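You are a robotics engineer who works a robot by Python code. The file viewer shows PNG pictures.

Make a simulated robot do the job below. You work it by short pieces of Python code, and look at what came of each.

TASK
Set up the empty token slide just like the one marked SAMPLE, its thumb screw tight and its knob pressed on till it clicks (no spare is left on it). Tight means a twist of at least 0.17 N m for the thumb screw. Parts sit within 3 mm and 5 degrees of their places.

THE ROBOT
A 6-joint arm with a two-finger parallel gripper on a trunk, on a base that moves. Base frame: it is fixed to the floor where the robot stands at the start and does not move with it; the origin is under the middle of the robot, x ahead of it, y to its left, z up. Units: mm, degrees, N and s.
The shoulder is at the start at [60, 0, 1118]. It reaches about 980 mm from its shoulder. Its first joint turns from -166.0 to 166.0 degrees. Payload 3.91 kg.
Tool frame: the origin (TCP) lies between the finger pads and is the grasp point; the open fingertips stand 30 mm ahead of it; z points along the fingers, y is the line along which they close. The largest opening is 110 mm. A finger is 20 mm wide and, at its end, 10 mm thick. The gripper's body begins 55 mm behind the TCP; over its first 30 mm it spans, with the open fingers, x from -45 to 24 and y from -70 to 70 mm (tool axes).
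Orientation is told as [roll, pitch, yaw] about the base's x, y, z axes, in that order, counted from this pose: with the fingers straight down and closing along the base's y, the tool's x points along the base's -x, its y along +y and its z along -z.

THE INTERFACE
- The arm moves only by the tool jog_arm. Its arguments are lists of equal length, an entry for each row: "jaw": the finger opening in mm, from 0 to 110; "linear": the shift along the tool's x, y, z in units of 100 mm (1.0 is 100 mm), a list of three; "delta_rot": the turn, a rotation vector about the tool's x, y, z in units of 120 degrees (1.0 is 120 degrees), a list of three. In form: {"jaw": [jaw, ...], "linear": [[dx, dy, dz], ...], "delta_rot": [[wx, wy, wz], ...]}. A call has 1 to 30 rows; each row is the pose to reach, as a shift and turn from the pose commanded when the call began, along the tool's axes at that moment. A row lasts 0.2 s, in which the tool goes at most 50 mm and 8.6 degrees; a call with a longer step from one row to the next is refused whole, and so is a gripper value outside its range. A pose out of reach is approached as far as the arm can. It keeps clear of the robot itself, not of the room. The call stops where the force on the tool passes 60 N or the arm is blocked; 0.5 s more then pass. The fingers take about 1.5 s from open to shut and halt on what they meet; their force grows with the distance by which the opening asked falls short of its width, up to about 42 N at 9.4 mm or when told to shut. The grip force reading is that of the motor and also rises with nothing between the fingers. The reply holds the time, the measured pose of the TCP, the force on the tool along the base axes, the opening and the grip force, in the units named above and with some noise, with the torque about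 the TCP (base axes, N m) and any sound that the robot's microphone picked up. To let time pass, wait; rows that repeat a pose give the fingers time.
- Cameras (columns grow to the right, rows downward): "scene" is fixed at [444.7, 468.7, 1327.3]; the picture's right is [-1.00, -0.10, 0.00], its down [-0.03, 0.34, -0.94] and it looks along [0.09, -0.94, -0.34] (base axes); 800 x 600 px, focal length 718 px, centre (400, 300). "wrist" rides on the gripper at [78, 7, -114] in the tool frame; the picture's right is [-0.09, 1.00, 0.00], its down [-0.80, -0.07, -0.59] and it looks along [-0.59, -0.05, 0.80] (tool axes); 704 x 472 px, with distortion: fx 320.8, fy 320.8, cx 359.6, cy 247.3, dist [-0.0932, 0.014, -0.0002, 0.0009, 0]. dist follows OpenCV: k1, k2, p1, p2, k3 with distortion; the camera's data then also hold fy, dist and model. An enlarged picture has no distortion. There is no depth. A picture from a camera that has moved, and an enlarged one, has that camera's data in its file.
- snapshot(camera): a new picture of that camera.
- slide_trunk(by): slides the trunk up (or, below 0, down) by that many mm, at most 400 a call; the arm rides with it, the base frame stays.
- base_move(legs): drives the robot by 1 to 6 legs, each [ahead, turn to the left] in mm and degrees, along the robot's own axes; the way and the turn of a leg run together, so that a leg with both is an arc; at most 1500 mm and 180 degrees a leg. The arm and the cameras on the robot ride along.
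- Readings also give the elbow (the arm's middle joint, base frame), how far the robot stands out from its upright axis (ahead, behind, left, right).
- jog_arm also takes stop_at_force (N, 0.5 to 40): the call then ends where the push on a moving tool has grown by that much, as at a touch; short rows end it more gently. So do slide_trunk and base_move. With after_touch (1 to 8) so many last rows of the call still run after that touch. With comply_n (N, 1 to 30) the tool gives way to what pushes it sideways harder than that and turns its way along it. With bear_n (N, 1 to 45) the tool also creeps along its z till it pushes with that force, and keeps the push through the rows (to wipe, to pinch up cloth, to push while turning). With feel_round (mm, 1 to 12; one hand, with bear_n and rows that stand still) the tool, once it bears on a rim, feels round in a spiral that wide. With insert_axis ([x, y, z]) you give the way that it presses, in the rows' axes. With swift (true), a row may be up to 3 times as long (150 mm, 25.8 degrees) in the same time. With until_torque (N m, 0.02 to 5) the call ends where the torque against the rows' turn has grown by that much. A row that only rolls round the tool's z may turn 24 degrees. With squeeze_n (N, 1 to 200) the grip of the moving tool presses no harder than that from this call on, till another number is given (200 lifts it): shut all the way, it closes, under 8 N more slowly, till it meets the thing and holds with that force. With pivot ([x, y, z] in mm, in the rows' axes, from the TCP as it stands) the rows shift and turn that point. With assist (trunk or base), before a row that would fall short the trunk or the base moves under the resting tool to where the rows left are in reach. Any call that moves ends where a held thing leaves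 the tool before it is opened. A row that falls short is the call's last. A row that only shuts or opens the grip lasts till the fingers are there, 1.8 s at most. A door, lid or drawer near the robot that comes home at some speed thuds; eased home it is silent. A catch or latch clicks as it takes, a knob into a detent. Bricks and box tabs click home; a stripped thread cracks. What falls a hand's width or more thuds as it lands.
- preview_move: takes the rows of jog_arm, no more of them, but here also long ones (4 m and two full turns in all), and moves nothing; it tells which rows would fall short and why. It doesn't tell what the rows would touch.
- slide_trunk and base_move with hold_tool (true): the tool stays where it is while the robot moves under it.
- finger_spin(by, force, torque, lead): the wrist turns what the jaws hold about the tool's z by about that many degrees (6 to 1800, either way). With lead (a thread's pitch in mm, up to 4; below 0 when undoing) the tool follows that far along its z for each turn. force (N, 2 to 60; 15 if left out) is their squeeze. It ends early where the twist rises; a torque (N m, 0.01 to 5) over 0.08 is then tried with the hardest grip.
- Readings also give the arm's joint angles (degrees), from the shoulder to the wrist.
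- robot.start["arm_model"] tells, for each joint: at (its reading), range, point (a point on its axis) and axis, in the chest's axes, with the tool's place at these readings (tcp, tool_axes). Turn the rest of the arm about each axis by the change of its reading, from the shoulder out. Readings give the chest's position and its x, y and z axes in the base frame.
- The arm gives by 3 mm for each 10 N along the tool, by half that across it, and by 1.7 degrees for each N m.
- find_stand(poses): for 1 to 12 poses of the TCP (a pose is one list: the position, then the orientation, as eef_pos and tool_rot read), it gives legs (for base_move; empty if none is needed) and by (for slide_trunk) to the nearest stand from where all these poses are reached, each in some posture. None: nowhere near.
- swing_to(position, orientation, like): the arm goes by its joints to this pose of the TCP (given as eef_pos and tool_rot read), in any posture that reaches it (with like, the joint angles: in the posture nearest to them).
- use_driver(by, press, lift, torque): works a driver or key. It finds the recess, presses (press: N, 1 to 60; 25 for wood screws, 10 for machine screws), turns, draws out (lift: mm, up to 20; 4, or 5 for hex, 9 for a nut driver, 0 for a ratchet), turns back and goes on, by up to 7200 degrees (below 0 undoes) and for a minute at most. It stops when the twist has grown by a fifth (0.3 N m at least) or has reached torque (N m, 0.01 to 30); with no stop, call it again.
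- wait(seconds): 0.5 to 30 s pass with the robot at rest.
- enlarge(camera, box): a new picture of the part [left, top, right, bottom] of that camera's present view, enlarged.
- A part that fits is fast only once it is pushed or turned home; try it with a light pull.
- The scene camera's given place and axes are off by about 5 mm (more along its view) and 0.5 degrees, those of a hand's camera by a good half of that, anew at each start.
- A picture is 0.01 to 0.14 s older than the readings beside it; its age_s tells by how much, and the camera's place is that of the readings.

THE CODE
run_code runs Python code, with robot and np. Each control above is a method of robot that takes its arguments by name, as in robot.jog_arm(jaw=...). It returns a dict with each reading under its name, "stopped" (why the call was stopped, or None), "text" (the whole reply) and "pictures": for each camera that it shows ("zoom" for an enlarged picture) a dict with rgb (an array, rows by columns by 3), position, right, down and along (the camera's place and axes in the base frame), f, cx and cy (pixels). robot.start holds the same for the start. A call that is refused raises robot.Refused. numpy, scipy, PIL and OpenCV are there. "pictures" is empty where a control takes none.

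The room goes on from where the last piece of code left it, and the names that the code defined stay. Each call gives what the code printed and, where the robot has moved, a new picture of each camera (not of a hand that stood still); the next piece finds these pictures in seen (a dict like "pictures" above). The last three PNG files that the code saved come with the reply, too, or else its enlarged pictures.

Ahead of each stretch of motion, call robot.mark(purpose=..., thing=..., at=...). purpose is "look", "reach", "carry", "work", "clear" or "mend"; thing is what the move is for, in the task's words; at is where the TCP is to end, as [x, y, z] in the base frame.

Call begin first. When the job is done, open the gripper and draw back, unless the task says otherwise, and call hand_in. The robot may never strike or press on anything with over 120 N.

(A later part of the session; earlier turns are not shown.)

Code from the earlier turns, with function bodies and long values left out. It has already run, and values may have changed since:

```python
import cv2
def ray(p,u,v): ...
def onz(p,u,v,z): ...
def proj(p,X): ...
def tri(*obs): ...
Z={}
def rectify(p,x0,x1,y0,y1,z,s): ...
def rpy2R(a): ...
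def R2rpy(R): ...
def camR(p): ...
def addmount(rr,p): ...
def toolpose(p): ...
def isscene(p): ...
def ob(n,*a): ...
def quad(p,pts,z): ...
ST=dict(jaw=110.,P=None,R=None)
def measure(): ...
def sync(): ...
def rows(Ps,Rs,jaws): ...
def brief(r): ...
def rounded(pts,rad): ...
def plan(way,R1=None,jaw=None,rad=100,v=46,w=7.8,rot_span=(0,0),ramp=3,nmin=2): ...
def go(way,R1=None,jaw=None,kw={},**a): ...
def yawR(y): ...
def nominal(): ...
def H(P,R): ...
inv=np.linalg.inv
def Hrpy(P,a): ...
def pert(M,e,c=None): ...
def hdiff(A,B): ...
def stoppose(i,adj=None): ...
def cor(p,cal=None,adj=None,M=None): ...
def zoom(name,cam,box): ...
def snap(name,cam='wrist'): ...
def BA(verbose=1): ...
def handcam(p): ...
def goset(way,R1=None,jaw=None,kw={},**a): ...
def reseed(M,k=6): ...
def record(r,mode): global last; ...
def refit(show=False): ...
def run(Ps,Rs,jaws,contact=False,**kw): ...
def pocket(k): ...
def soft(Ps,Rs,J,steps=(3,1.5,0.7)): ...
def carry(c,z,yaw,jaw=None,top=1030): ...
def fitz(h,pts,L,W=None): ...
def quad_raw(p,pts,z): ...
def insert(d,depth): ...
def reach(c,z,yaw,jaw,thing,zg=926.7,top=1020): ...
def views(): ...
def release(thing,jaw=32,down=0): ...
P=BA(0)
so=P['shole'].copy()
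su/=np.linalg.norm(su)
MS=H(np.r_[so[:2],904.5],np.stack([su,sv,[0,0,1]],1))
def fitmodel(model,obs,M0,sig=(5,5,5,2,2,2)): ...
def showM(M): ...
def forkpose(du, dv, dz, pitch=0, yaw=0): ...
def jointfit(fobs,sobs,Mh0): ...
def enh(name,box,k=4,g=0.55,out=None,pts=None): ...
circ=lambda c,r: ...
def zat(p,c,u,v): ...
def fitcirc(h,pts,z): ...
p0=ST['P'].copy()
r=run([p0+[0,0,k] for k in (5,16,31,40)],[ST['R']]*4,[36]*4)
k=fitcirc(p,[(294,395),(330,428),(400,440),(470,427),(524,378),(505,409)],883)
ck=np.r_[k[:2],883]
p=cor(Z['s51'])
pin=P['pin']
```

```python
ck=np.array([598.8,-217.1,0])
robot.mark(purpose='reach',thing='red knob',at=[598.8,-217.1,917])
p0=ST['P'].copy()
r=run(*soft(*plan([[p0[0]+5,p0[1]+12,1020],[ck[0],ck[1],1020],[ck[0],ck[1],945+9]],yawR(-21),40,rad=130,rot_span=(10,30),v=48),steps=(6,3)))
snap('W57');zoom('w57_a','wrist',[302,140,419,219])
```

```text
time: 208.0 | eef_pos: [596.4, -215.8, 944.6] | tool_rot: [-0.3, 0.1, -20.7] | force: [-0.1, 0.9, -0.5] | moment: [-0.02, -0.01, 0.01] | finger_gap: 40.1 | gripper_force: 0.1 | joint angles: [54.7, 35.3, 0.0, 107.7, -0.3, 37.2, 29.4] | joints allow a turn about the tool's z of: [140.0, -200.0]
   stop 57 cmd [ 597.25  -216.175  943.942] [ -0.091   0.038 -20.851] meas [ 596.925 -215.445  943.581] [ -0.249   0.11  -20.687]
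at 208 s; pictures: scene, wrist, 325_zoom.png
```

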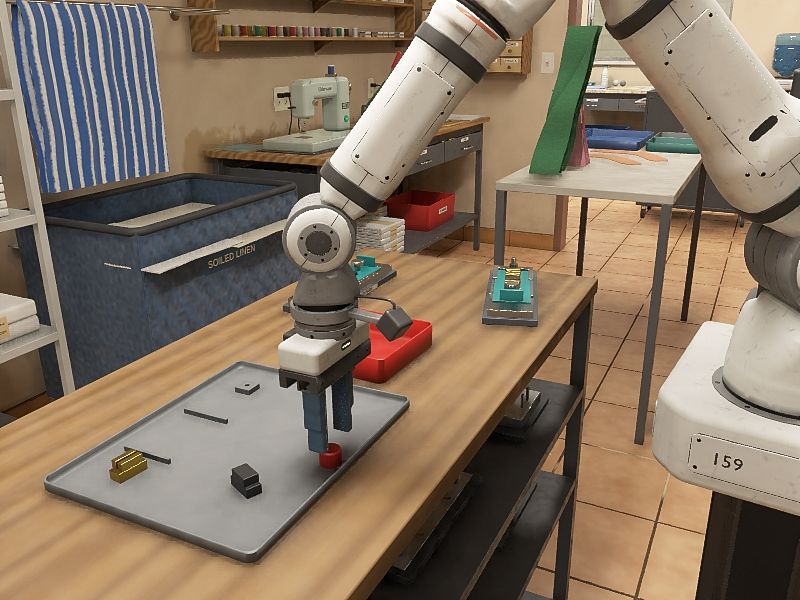

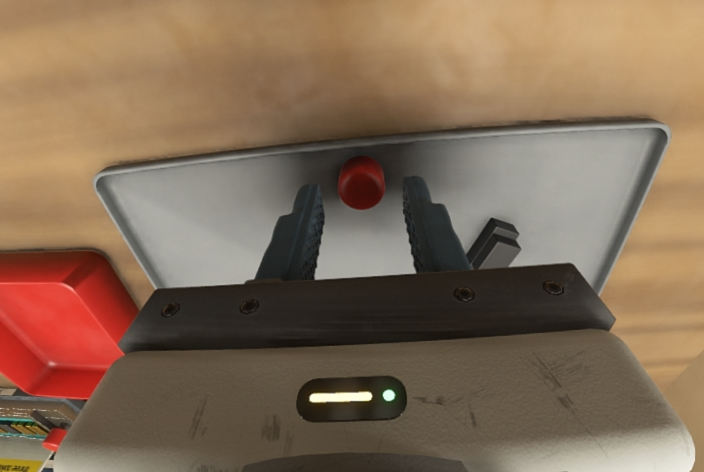

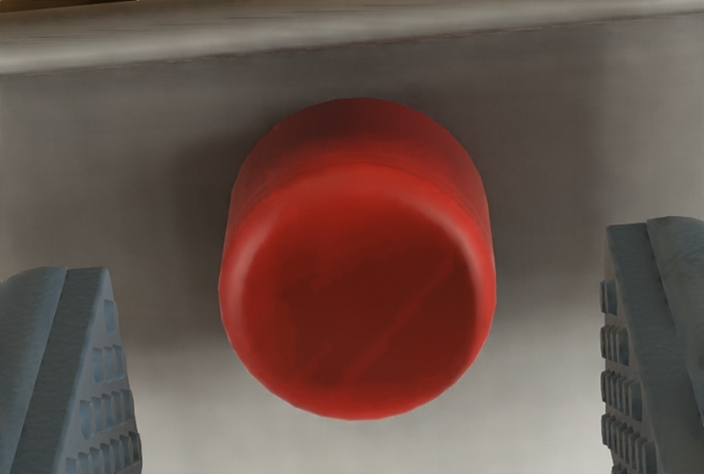

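```python
h=handcam(Z['w57_a']);pts=[(232,192),(260,142),(310,108),(360,97),(410,108),(460,143),(485,190)]
for z in (60,61,62):print(z,fitcirc(h,pts,z))
e=fitcirc(h,pts,61);c=ST['P']+ST['R']@[e[0]*.85,e[1]*.7,0];print(c)
r=go([[c[0],c[1],930],[c[0],c[1],917]],yawR(-21),36,v=12,rad=8,ramp=2)
zoom('w58_a','wrist',[302,165,419,244]);zoom('s58','scene',[290,425,370,485])
```

```text
60 [-1.673 -0.602 12.926]
61 [-2.118 -0.643 13.   ]
62 [-2.563 -0.683 13.074]
[ 598.773 -217.236  943.942]
time: 209.2 | eef_pos: [597.4, -215.8, 917.3] | tool_rot: [-0.3, 0.1, -20.7] | force: [-0.5, 0.2, 0.4] | moment: [0.01, 0.01, 0.0] | finger_gap: 35.9 | gripper_force: 0.0 | joint angles: [54.8, 38.3, 0.0, 107.7, -0.4, 34.2, 29.3] | joints allow a turn about the tool's z of: [140.0, -200.0]
   stop 58 cmd [ 597.984 -216.793  916.711] [ -0.055   0.033 -20.909] meas [ 597.422 -216.119  916.97 ] [ -0.318   0.124 -20.651]
at 209 s; pictures: scene, wrist, 329_zoom.png, 330_zoom.png
```

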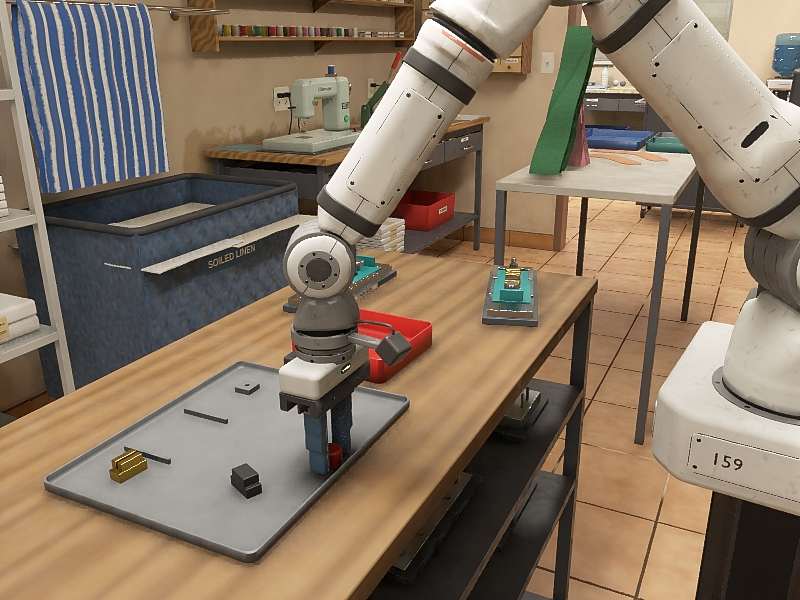

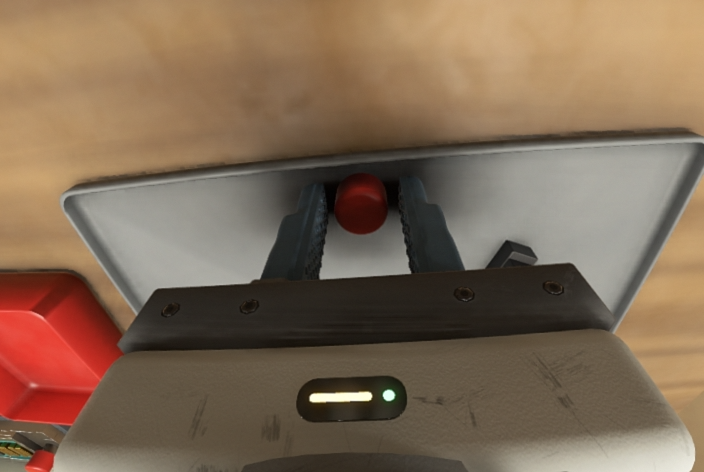

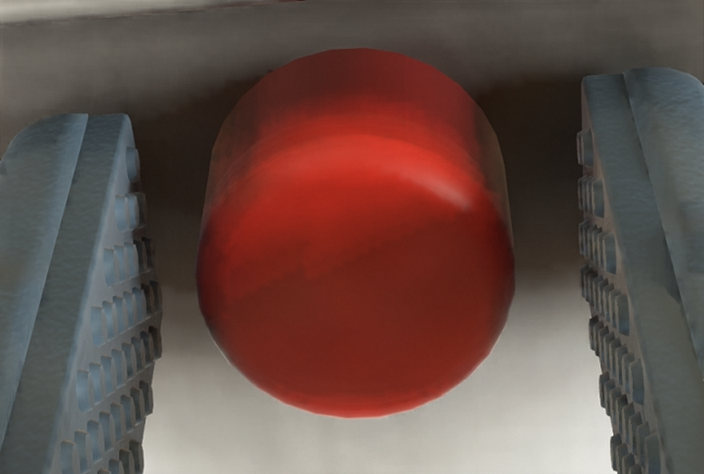

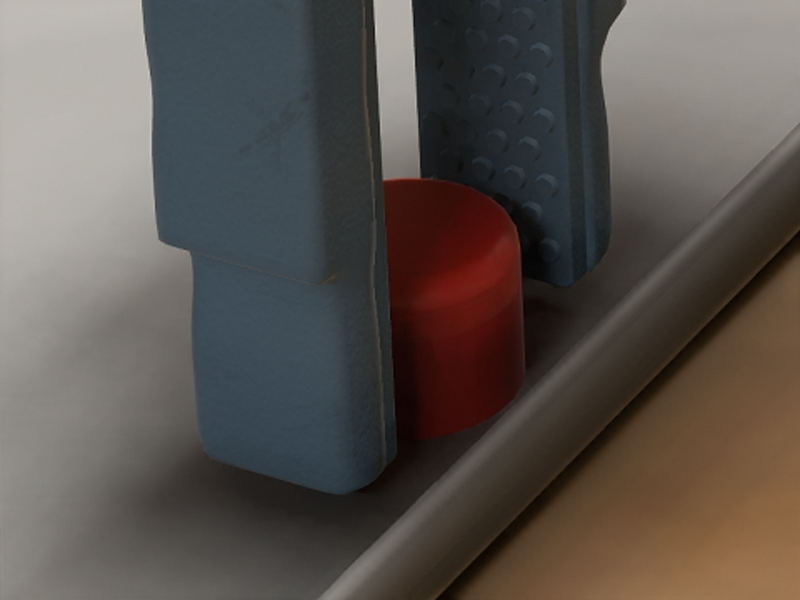

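```python
r=run([ST['P']],[ST['R']],[0],squeeze_n=200)
assert 23<r['finger_gap']<27
zoom('w59_a','wrist',[302,165,419,244])
pin=so+168.6*su
robot.mark(purpose='carry',thing='red knob',at=[float(pin[0]),float(pin[1]),955])
r=carry(pin+[0,0.5,0],963.5,-93.9,top=1030)
snap('W60');zoom('w60_h','wrist',[302,165,419,244]);zoom('w60_a','wrist',[270,110,450,231]);zoom('s60','scene',[470,230,563,300])
```

```text
time: 209.7 | eef_pos: [597.4, -215.8, 917.2] | tool_rot: [-0.3, -0.1, -21.2] | force: [0.5, 0.2, 0.3] | mean force: [-0.43, -0.18, 0.07] | moment: [-0.02, -0.01, -0.02] | finger_gap: 24.9 | gripper_force: 41.4 | joint angles: [54.7, 38.3, 0.0, 107.6, -0.4, 34.2, 29.9] | joints allow a turn about the tool's z of: [140.0, -200.0]
   stop 59 cmd [ 598.111 -216.639  916.705] [ -0.085   0.008 -20.939] meas [ 598.042 -215.775  917.171] [ -0.299  -0.089 -21.153]
time: 214.8 | eef_pos: [365.2, -902.2, 962.3] | tool_rot: [-0.1, -0.1, -93.9] | force: [-0.7, -0.4, 0.9] | moment: [0.03, 0.01, -0.01] | finger_gap: 24.8 | gripper_force: 42.1 | joint angles: [128.6, 52.0, 0.0, 70.5, -0.2, 57.5, 28.5] | joints allow a turn about the tool's z of: [140.0, -200.0]
   stop 60 cmd [ 364.762 -902.046  963.255] [ -0.016   0.002 -93.872] meas [ 365.672 -901.628  961.942] [ -0.12   -0.148 -93.85 ]
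at 215 s; pictures: scene, wrist, 338_zoom.png, 339_zoom.png, 340_zoom.png
```

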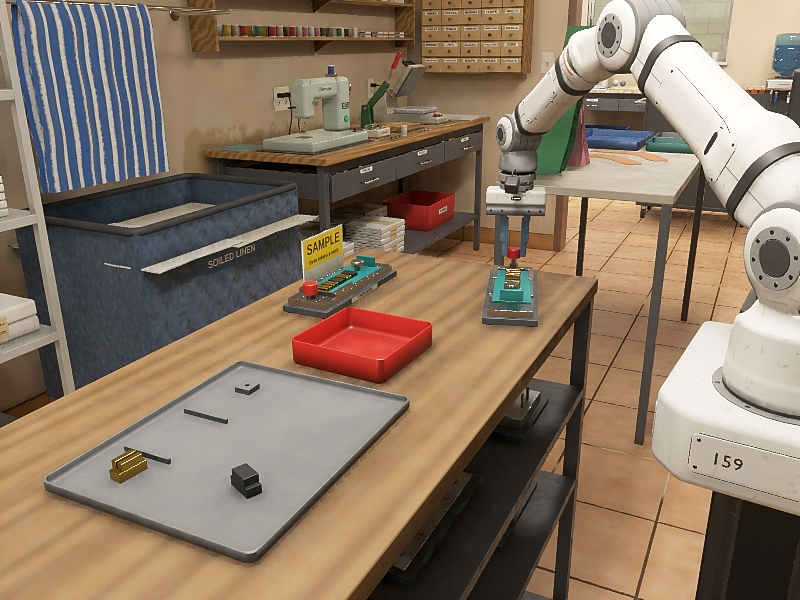

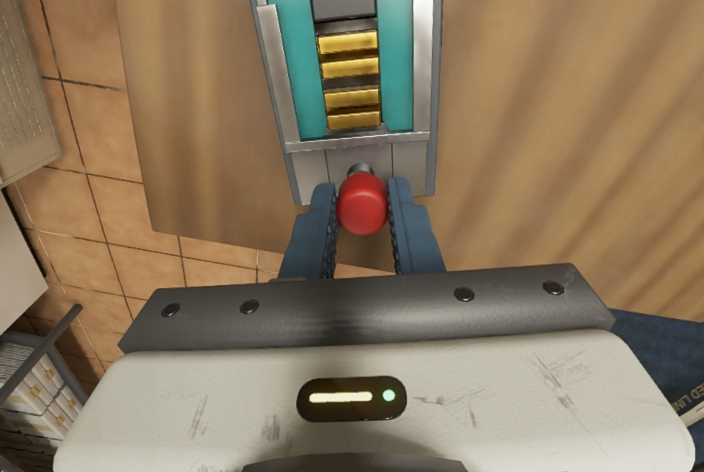

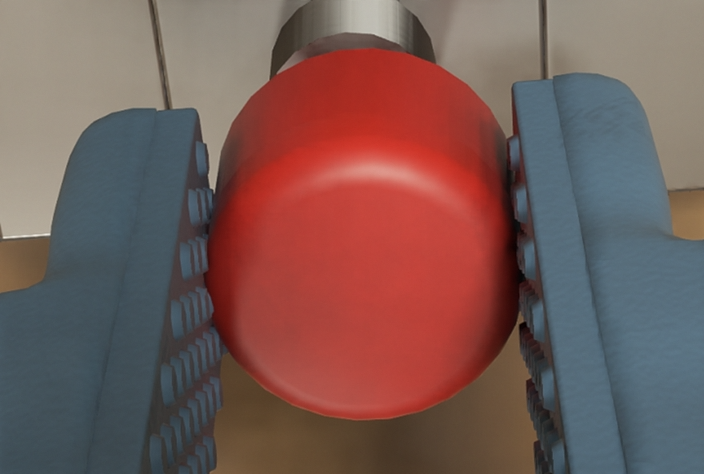

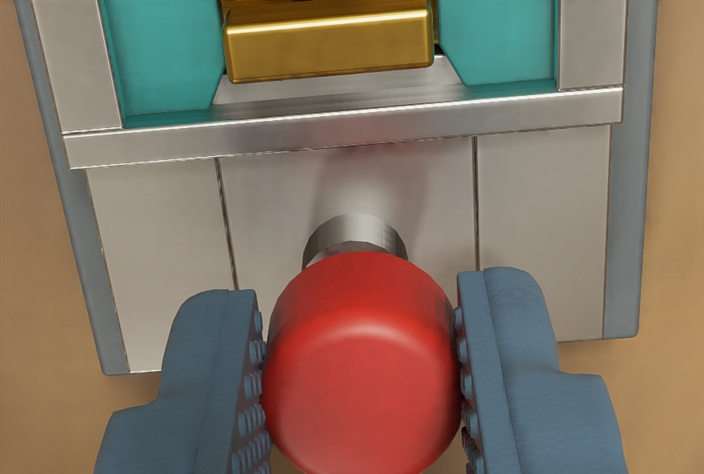

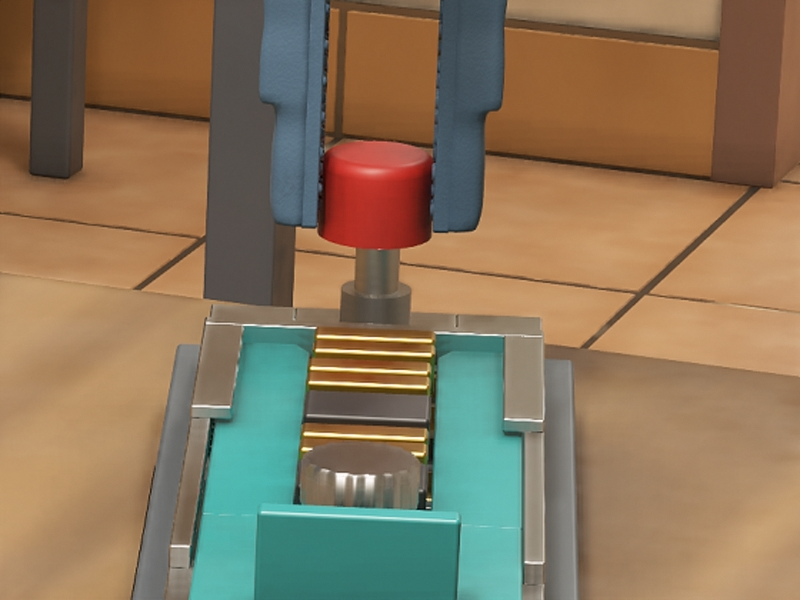

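```python
h=handcam(Z['w60_h']);pts=[(219,150),(250,97),(305,58),(355,47),(410,56),(470,93),(505,140)]
for z in (33,34,35):print(z,fitcirc(h,pts,z))
ek=fitcirc(h,pts,34)
ha=handcam(Z['w60_a']);pc=[(304,250),(322,222),(353,212),(385,221),(406,245)]
for z in (57,58,59):
    a,b=onz(ha,62,134,z-7.8),onz(ha,623,88,z-7.8);print(z,fitcirc(ha,pc,z),onz(ha,353,212,z),'wall',(a+b)/2,np.linalg.norm(a-b))
ep=fitcirc(ha,pc,58.2);ep[0]=onz(ha,353,212,58.2)[0]-8
d=np.r_[ep[:2]-ek[:2],0];print(d)
assert np.linalg.norm(d)<2
g=ST['P']+ST['R']@d*0.7
Ps=[g+[0,0,-k] for k in (0.4,1.2,2.2,3.5,5,7,9,11,12.5,14,15,16)]
r=run(Ps,[ST['R']]*len(Ps),[0]*len(Ps),stop_at_force=6,contact=True)
zoom('w61_a','wrist',[270,130,450,251]);zoom('s61','scene',[470,230,563,300])
```

```text
33 [-0.212 -0.105 12.825]
34 [-0.728 -0.149 12.911]
35 [-1.245 -0.193 12.997]
57 [ 0.321 -0.919  8.049] [ 8.35  -0.565 57.   ] wall [25.538 -0.877 49.2  ] 75.26980321224474
58 [-0.12  -0.961  8.096] [ 7.954 -0.605 58.   ] wall [25.229 -0.921 50.2  ] 75.72656142900948
59 [-0.562 -1.004  8.142] [ 7.559 -0.646 59.   ] wall [24.919 -0.966 51.2  ] 76.18331964577419
[ 0.604 -0.821  0.   ]
time: 216.6 | eef_pos: [363.0, -901.7, 960.3] | tool_rot: [-0.1, 0.0, -93.8] | force: [0.8, 0.8, 0.6] | moment: [0.02, 0.0, 0.0] | finger_gap: 24.8 | gripper_force: 42.0 | joint angles: [128.7, 52.1, 0.0, 70.6, -0.2, 57.4, 28.3] | joints allow a turn about the tool's z of: [140.0, -200.0] | stopped in row 7: the force on the tool changed by as much as was asked; the commanded pose now lies on the row's line, as far along as the tool got
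   stop 61 cmd [ 364.217 -901.585  960.836] [ -0.016   0.002 -93.872] meas [ 363.717 -901.836  960.836] [ -0.067  -0.025 -93.814]
at 217 s; pictures: scene, wrist, 345_zoom.png, 346_zoom.png
```

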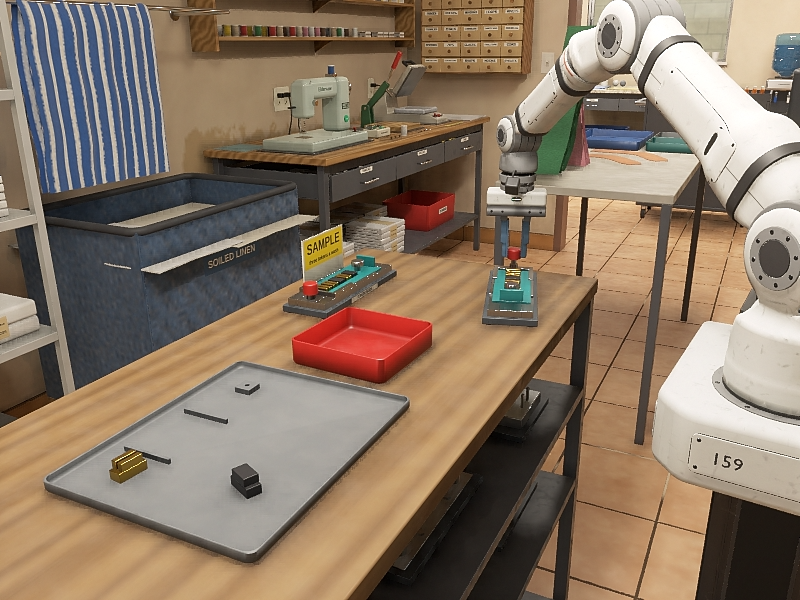

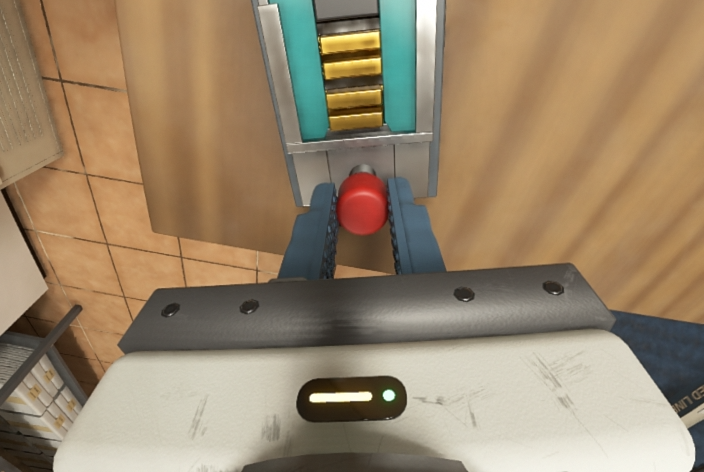

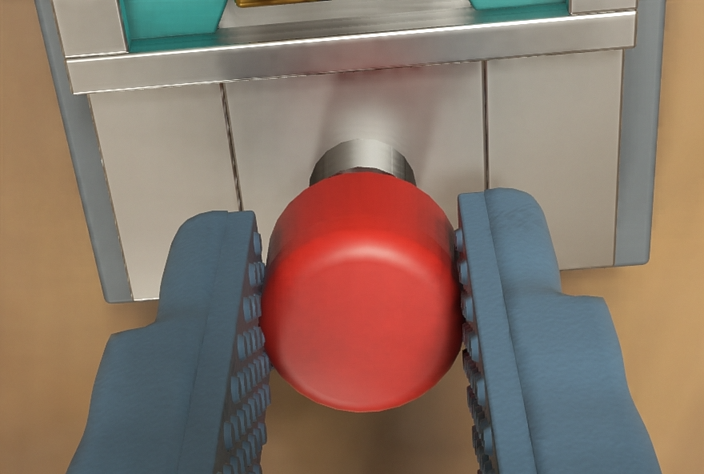

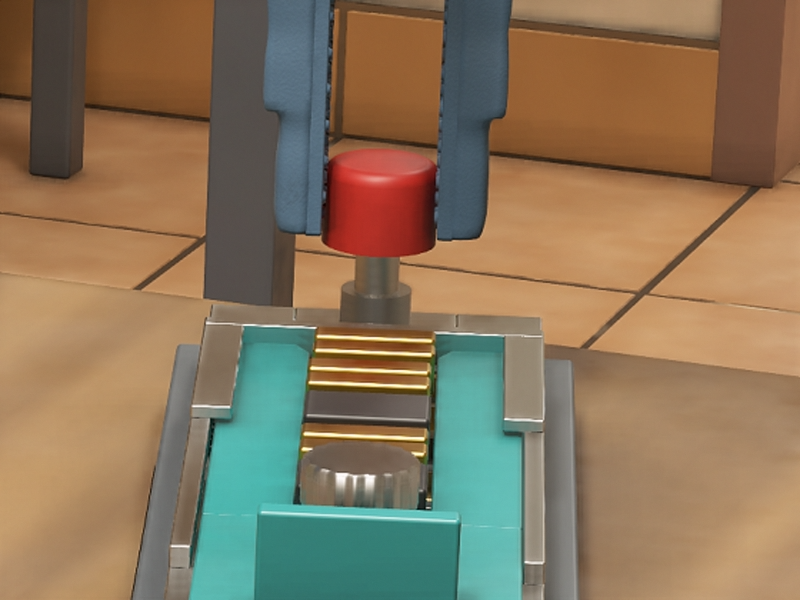

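```python
ha=handcam(Z['w61_a']);pc=[(311,174),(330,148),(361,138),(394,147),(414,171)]
for z in (56,56.5):
    a,b=onz(ha,66,60,z-7.8),onz(ha,636,12,z-7.8);print(z,fitcirc(ha,pc,z),onz(ha,361,138,z),'wall',(a+b)/2,np.linalg.norm(a-b))
ep=fitcirc(ha,pc,56.2);ep[0]=onz(ha,361,138,56.2)[0]-8
d=np.r_[ep[:2]-ek[:2],0];print(d)
assert np.linalg.norm(d)<0.7
robot.mark(purpose='work',thing='red knob',at=[float(pin[0]),float(pin[1]),948])
n=10
r=run([ST['P']]*n,[ST['R']]*n,[0]*n,bear_n=30)
zoom('w62_a','wrist',[270,130,450,251]);zoom('s62','scene',[470,230,563,300])
```

```text
56 [-0.22   0.155  8.119] [ 7.872  0.564 56.   ] wall [25.109  0.213 48.2  ] 75.58728673243431
56.5 [-0.443  0.137  8.143] [ 7.672  0.547 56.5  ] wall [24.952  0.194 48.7  ] 75.818029340893
[0.52  0.297 0.   ]
time: 218.7 | eef_pos: [363.5, -900.9, 949.9] | tool_rot: [0.3, -0.3, -93.8] | force: [-1.3, 6.1, 29.2] | mean force: [-0.47, 4.47, 19.85] | moment: [0.18, 0.03, -0.03] | finger_gap: 24.8 | gripper_force: 42.0 | joint angles: [128.8, 53.2, 0.0, 70.7, 0.2, 56.0, 28.0] | joints allow a turn about the tool's z of: [140.0, -200.0] | heard: snap
   stop 62 cmd [ 363.646 -900.801  949.293] [  0.315  -0.268 -93.791] meas [ 363.646 -900.801  949.293] [  0.315  -0.268 -93.791]
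at 219 s; pictures: scene, wrist, 350_zoom.png, 351_zoom.png
```

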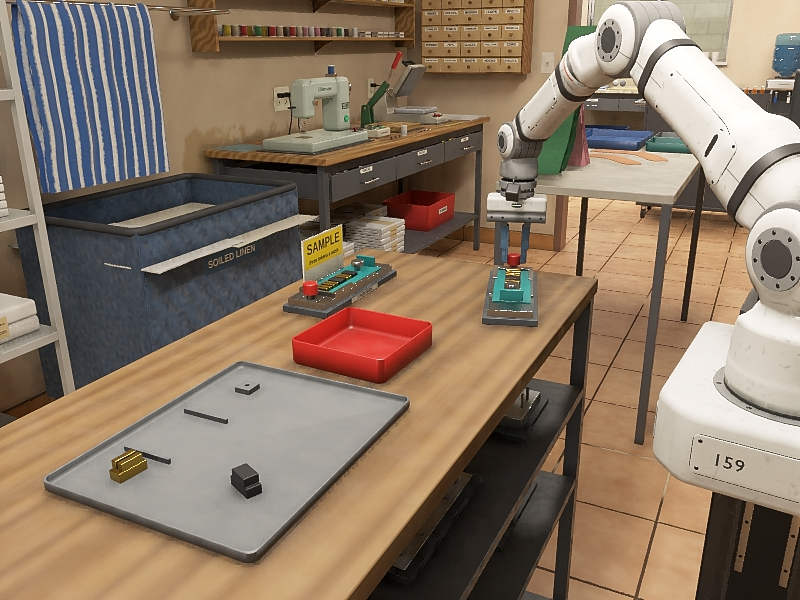

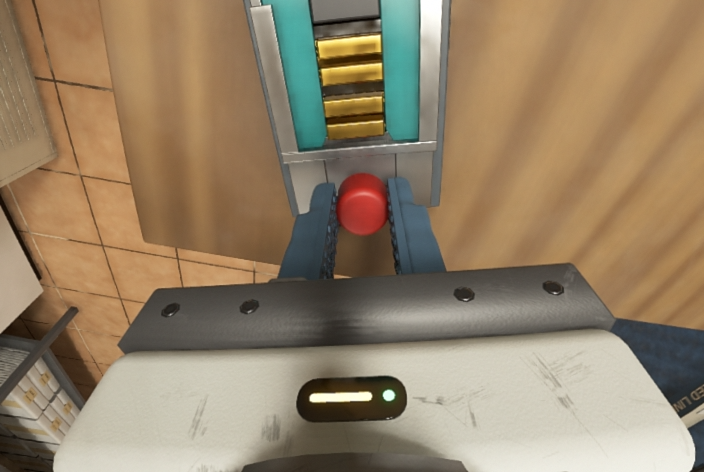

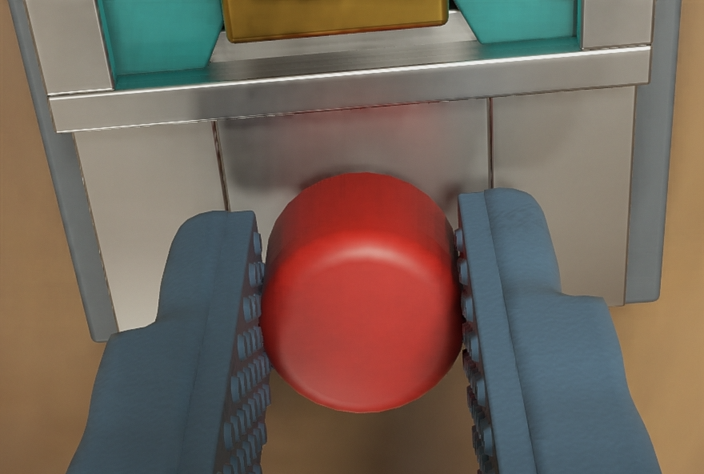

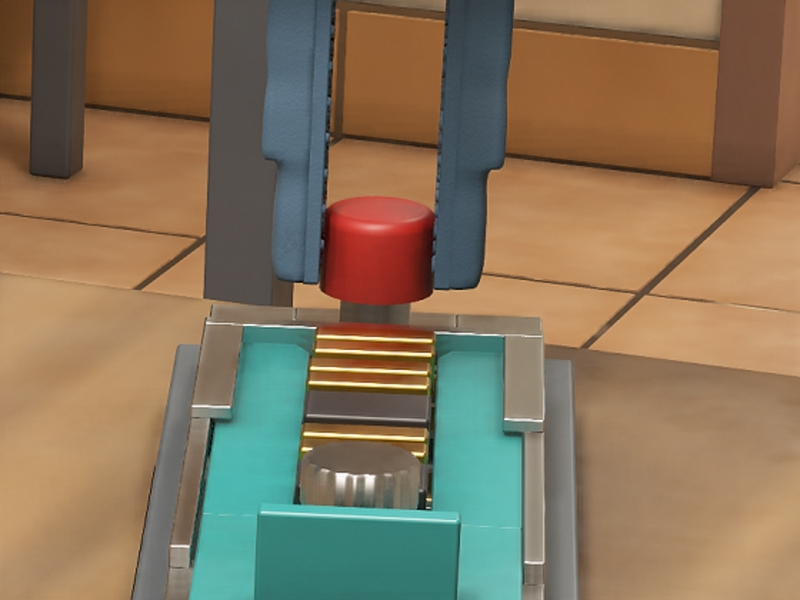

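```python
p=cor(Z['s62']);print('bottom',zat(p,pin-13*su,376,304),'top',zat(p,pin,381,210))
ps=cor(Z['samp']);cs_=onz(ps,233.5,474,904.5);o,dv=ray(ps,232,459);dh=np.r_[dv[:2],0]/np.linalg.norm(dv[:2]);print('sample bottom',zat(ps,cs_-13*dh,232,460),'collar foot',zat(ps,cs_-8*dh,233,485))
p0=ST['P'].copy();Rk=ST['R'].copy()
r=run([p0+[0,0,k] for k in (1.5,4,6)],[Rk]*3,[0]*3,contact=True)
f1=r['force'][2];print(f1)
```

```text
bottom [ 364.77  -889.56   914.147] top [ 363.853 -902.528  932.714]
sample bottom [ 724.532 -687.205  913.641] collar foot [ 725.815 -692.039  903.757]
time: 219.6 | eef_pos: [363.5, -900.9, 949.9] | tool_rot: [0.2, -0.3, -93.7] | force: [1.1, 5.2, 17.2] | moment: [0.05, 0.07, 0.01] | finger_gap: 24.8 | gripper_force: 42.3 | joint angles: [128.8, 53.0, 0.0, 70.9, 0.1, 55.9, 28.0] | joints allow a turn about the tool's z of: [140.0, -200.0]
   stop 63 cmd [ 363.646 -900.801  955.293] [  0.315  -0.268 -93.791] meas [ 363.651 -900.78   949.333] [  0.237  -0.259 -93.734]
17.2
at 220 s; pictures: scene, wrist
```

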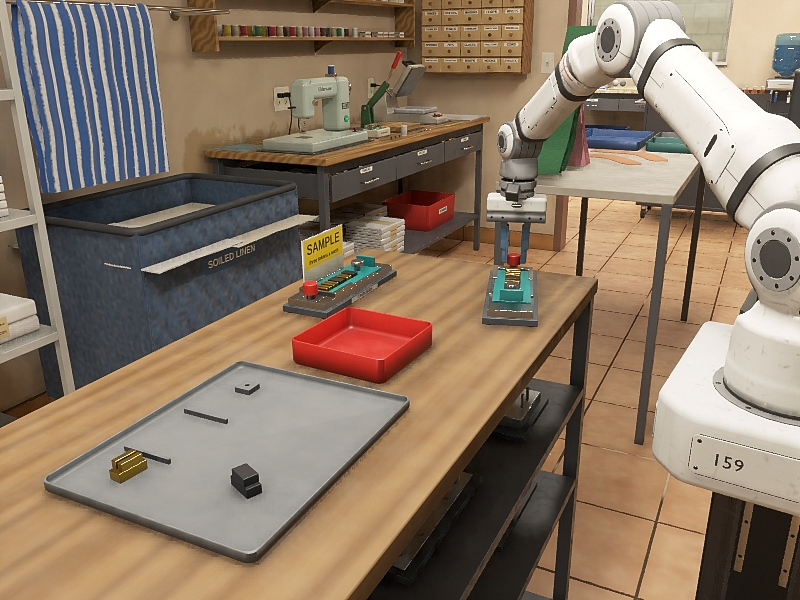

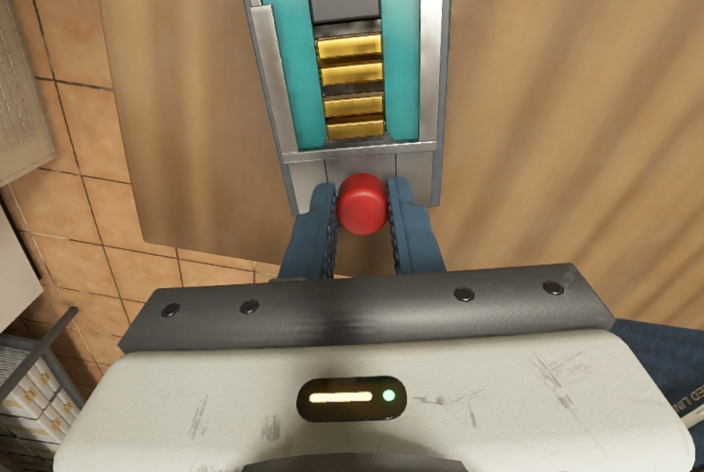

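```python
p0=ST['P'].copy()
r=run([p0+[0,0.08*k,k] for k in (2.5,5,6.5)],[Rk]*3,[0]*3,contact=True)
f2=r['force'][2];slope=max((f1-f2)/6.5,2.5);print(f2,slope)
if f2>-2.5:
    dz=min((f2+4)/slope,4);p0=ST['P'].copy()
    r=run([p0+[0,0,k] for k in (dz/2,dz)],[Rk]*2,[0]*2,contact=True)
zoom('s65','scene',[470,230,563,300])
```

```text
time: 220.3 | eef_pos: [363.6, -901.0, 949.9] | tool_rot: [0.2, -0.1, -93.7] | force: [0.3, 3.7, 6.6] | moment: [-0.01, -0.04, 0.04] | finger_gap: 24.8 | gripper_force: 42.0 | joint angles: [128.8, 52.9, 0.0, 71.0, 0.2, 56.0, 28.0] | joints allow a turn about the tool's z of: [140.0, -200.0]
   stop 64 cmd [ 363.646 -900.281  961.793] [  0.315  -0.268 -93.791] meas [ 363.649 -901.105  949.151] [  0.215  -0.024 -93.754]
6.6 2.5
time: 220.8 | eef_pos: [363.6, -901.0, 949.9] | tool_rot: [0.3, -0.1, -93.7] | force: [0.4, 2.5, -1.8] | moment: [-0.05, -0.16, 0.05] | finger_gap: 24.8 | gripper_force: 42.1 | joint angles: [128.8, 52.8, 0.0, 71.1, 0.3, 56.0, 27.9] | joints allow a turn about the tool's z of: [140.0, -200.0]
   stop 65 cmd [ 363.646 -900.281  965.793] [  0.315  -0.268 -93.791] meas [ 363.655 -901.075  949.137] [  0.314   0.02  -93.753]
at 221 s; pictures: scene, wrist, 360_zoom.png
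```

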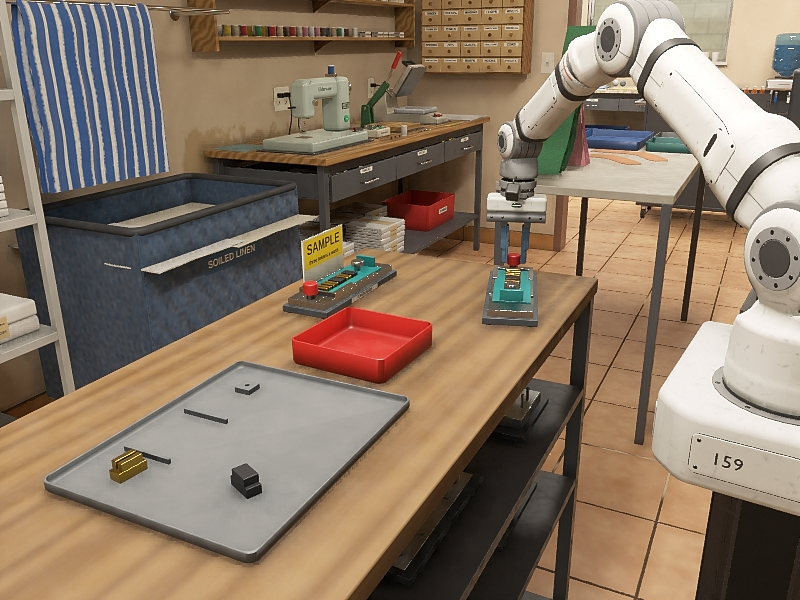

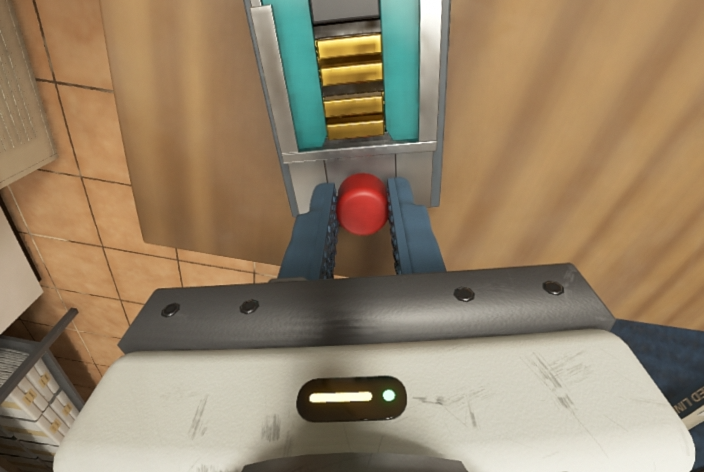

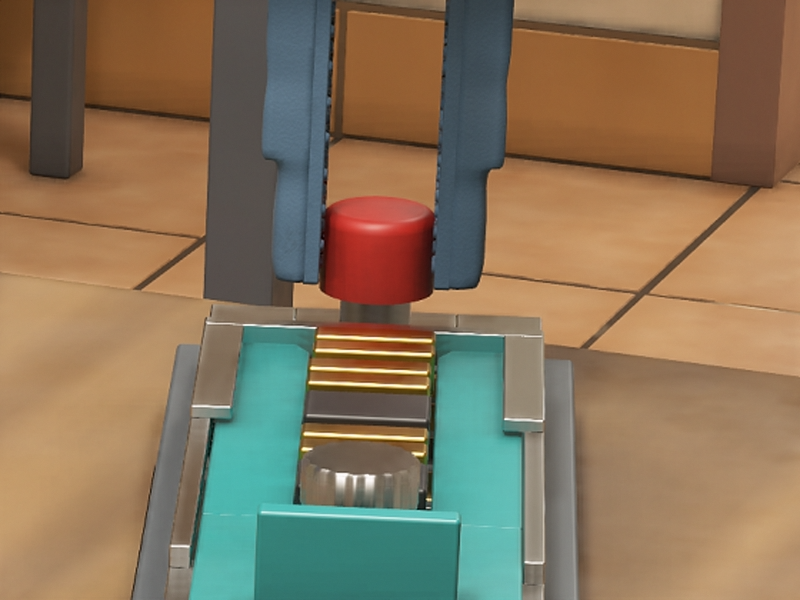

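```python
p0=ST['P'].copy()
r=run([p0+[0,0,1.3]],[Rk],[0],contact=True)
zoom('s66','scene',[470,230,563,300])
diff=np.abs(cv2.GaussianBlur(Z['s66']['rgb'],(5,5),0).astype(float)-cv2.GaussianBlur(Z['s62']['rgb'],(5,5),0))[290:312,345:405].mean();print('diff',diff)
assert r['force'][2]<-2 and r['eef_pos'][2]<950.6
p0=ST['P'].copy()
robot.mark(purpose='clear',thing='red knob',at=[345,-850,1090])
Ps,Rs,J=plan([p0+[0,0,75],p0+[-19,50,138]],None,50,v=35,rad=50)
r=run([p0]+Ps,[Rk]+Rs,[50]+J,contact=True)
zoom('sfin','scene',[455,240,575,330]);zoom('sfin_samp','scene',[270,215,410,320]);zoom('wfin','wrist',[280,0,500,200])
```

```text
time: 221.2 | eef_pos: [363.5, -901.0, 949.9] | tool_rot: [0.3, 0.0, -93.9] | force: [0.3, 0.8, -6.2] | moment: [-0.11, -0.15, 0.04] | finger_gap: 24.8 | gripper_force: 42.1 | joint angles: [128.9, 52.6, 0.0, 71.4, 0.4, 55.8, 27.8] | joints allow a turn about the tool's z of: [140.0, -200.0]
   stop 66 cmd [ 363.646 -900.281  967.093] [  0.315  -0.268 -93.791] meas [ 364.27  -900.489  949.198] [  0.352   0.022 -93.781]
diff 1.7613636363636365
time: 224.6 | eef_pos: [346.1, -851.7, 1090.6] | tool_rot: [-0.2, -0.2, -93.8] | force: [-0.2, 0.0, -0.4] | moment: [0.0, 0.03, 0.02] | finger_gap: 49.7 | gripper_force: 0.0 | joint angles: [128.4, 36.2, 0.0, 79.0, -0.1, 64.7, 28.6] | joints allow a turn about the tool's z of: [140.0, -200.0]
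   stop 67 cmd [ 344.646 -850.281 1105.093] [  0.315  -0.268 -93.791] meas [ 346.444 -851.609 1089.838] [ -0.143  -0.161 -93.789]
at 225 s; pictures: scene, wrist, 367_zoom.png, 368_zoom.png, 369_zoom.png
```

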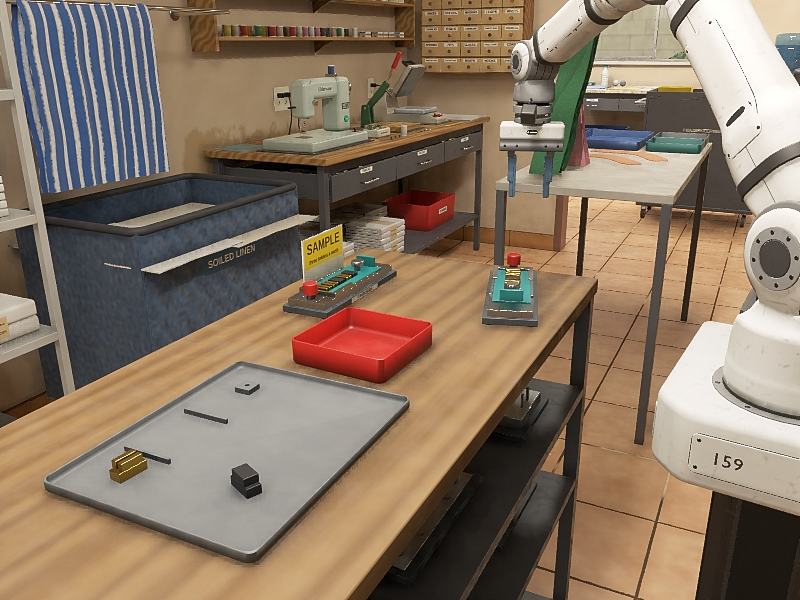

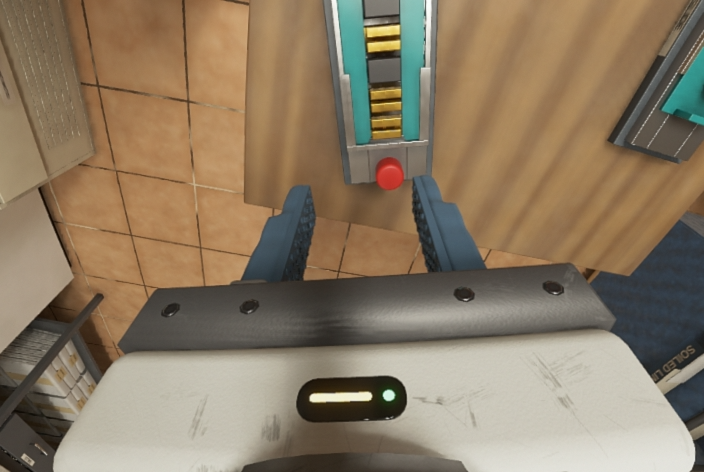

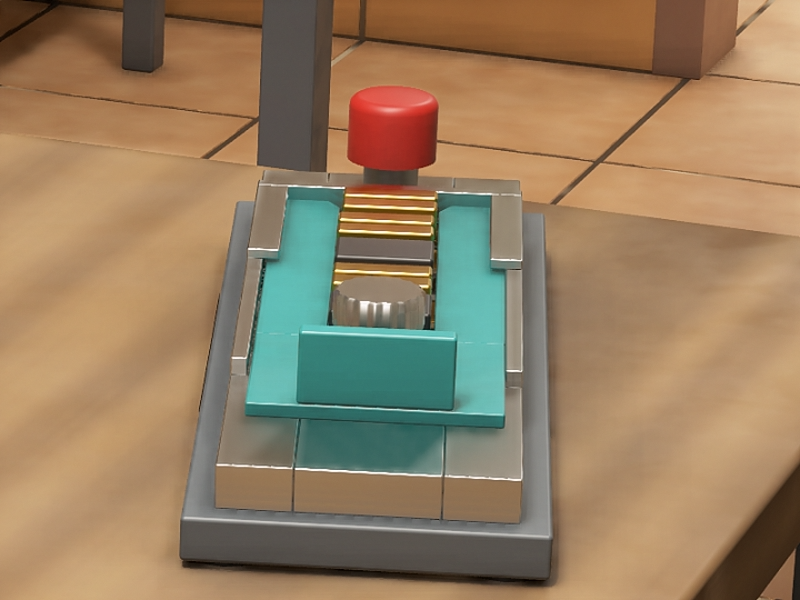

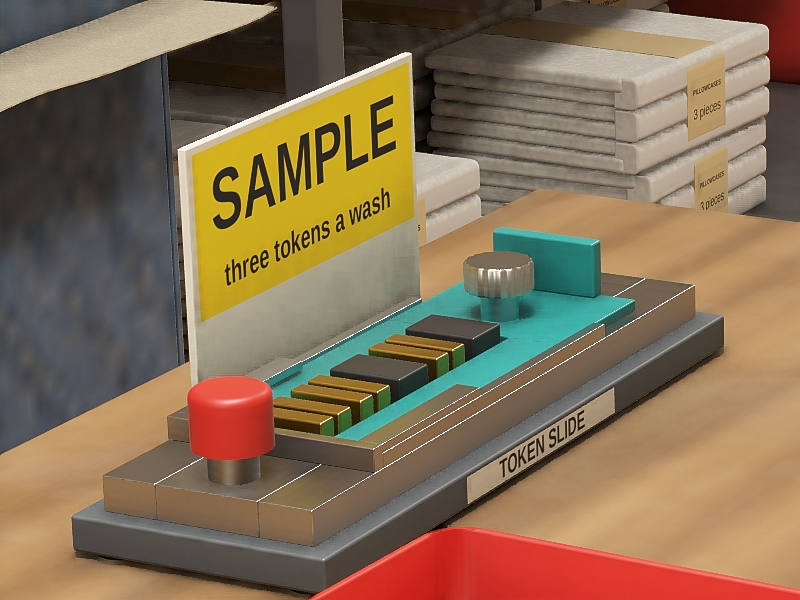

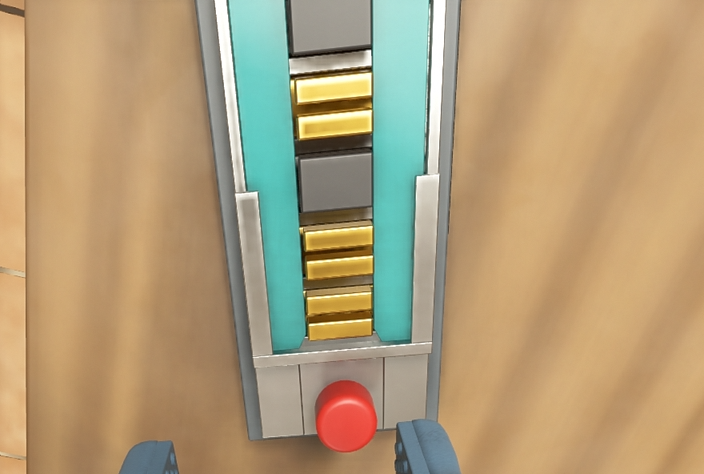

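Request:
hand_in()

```text
Handed in.
```

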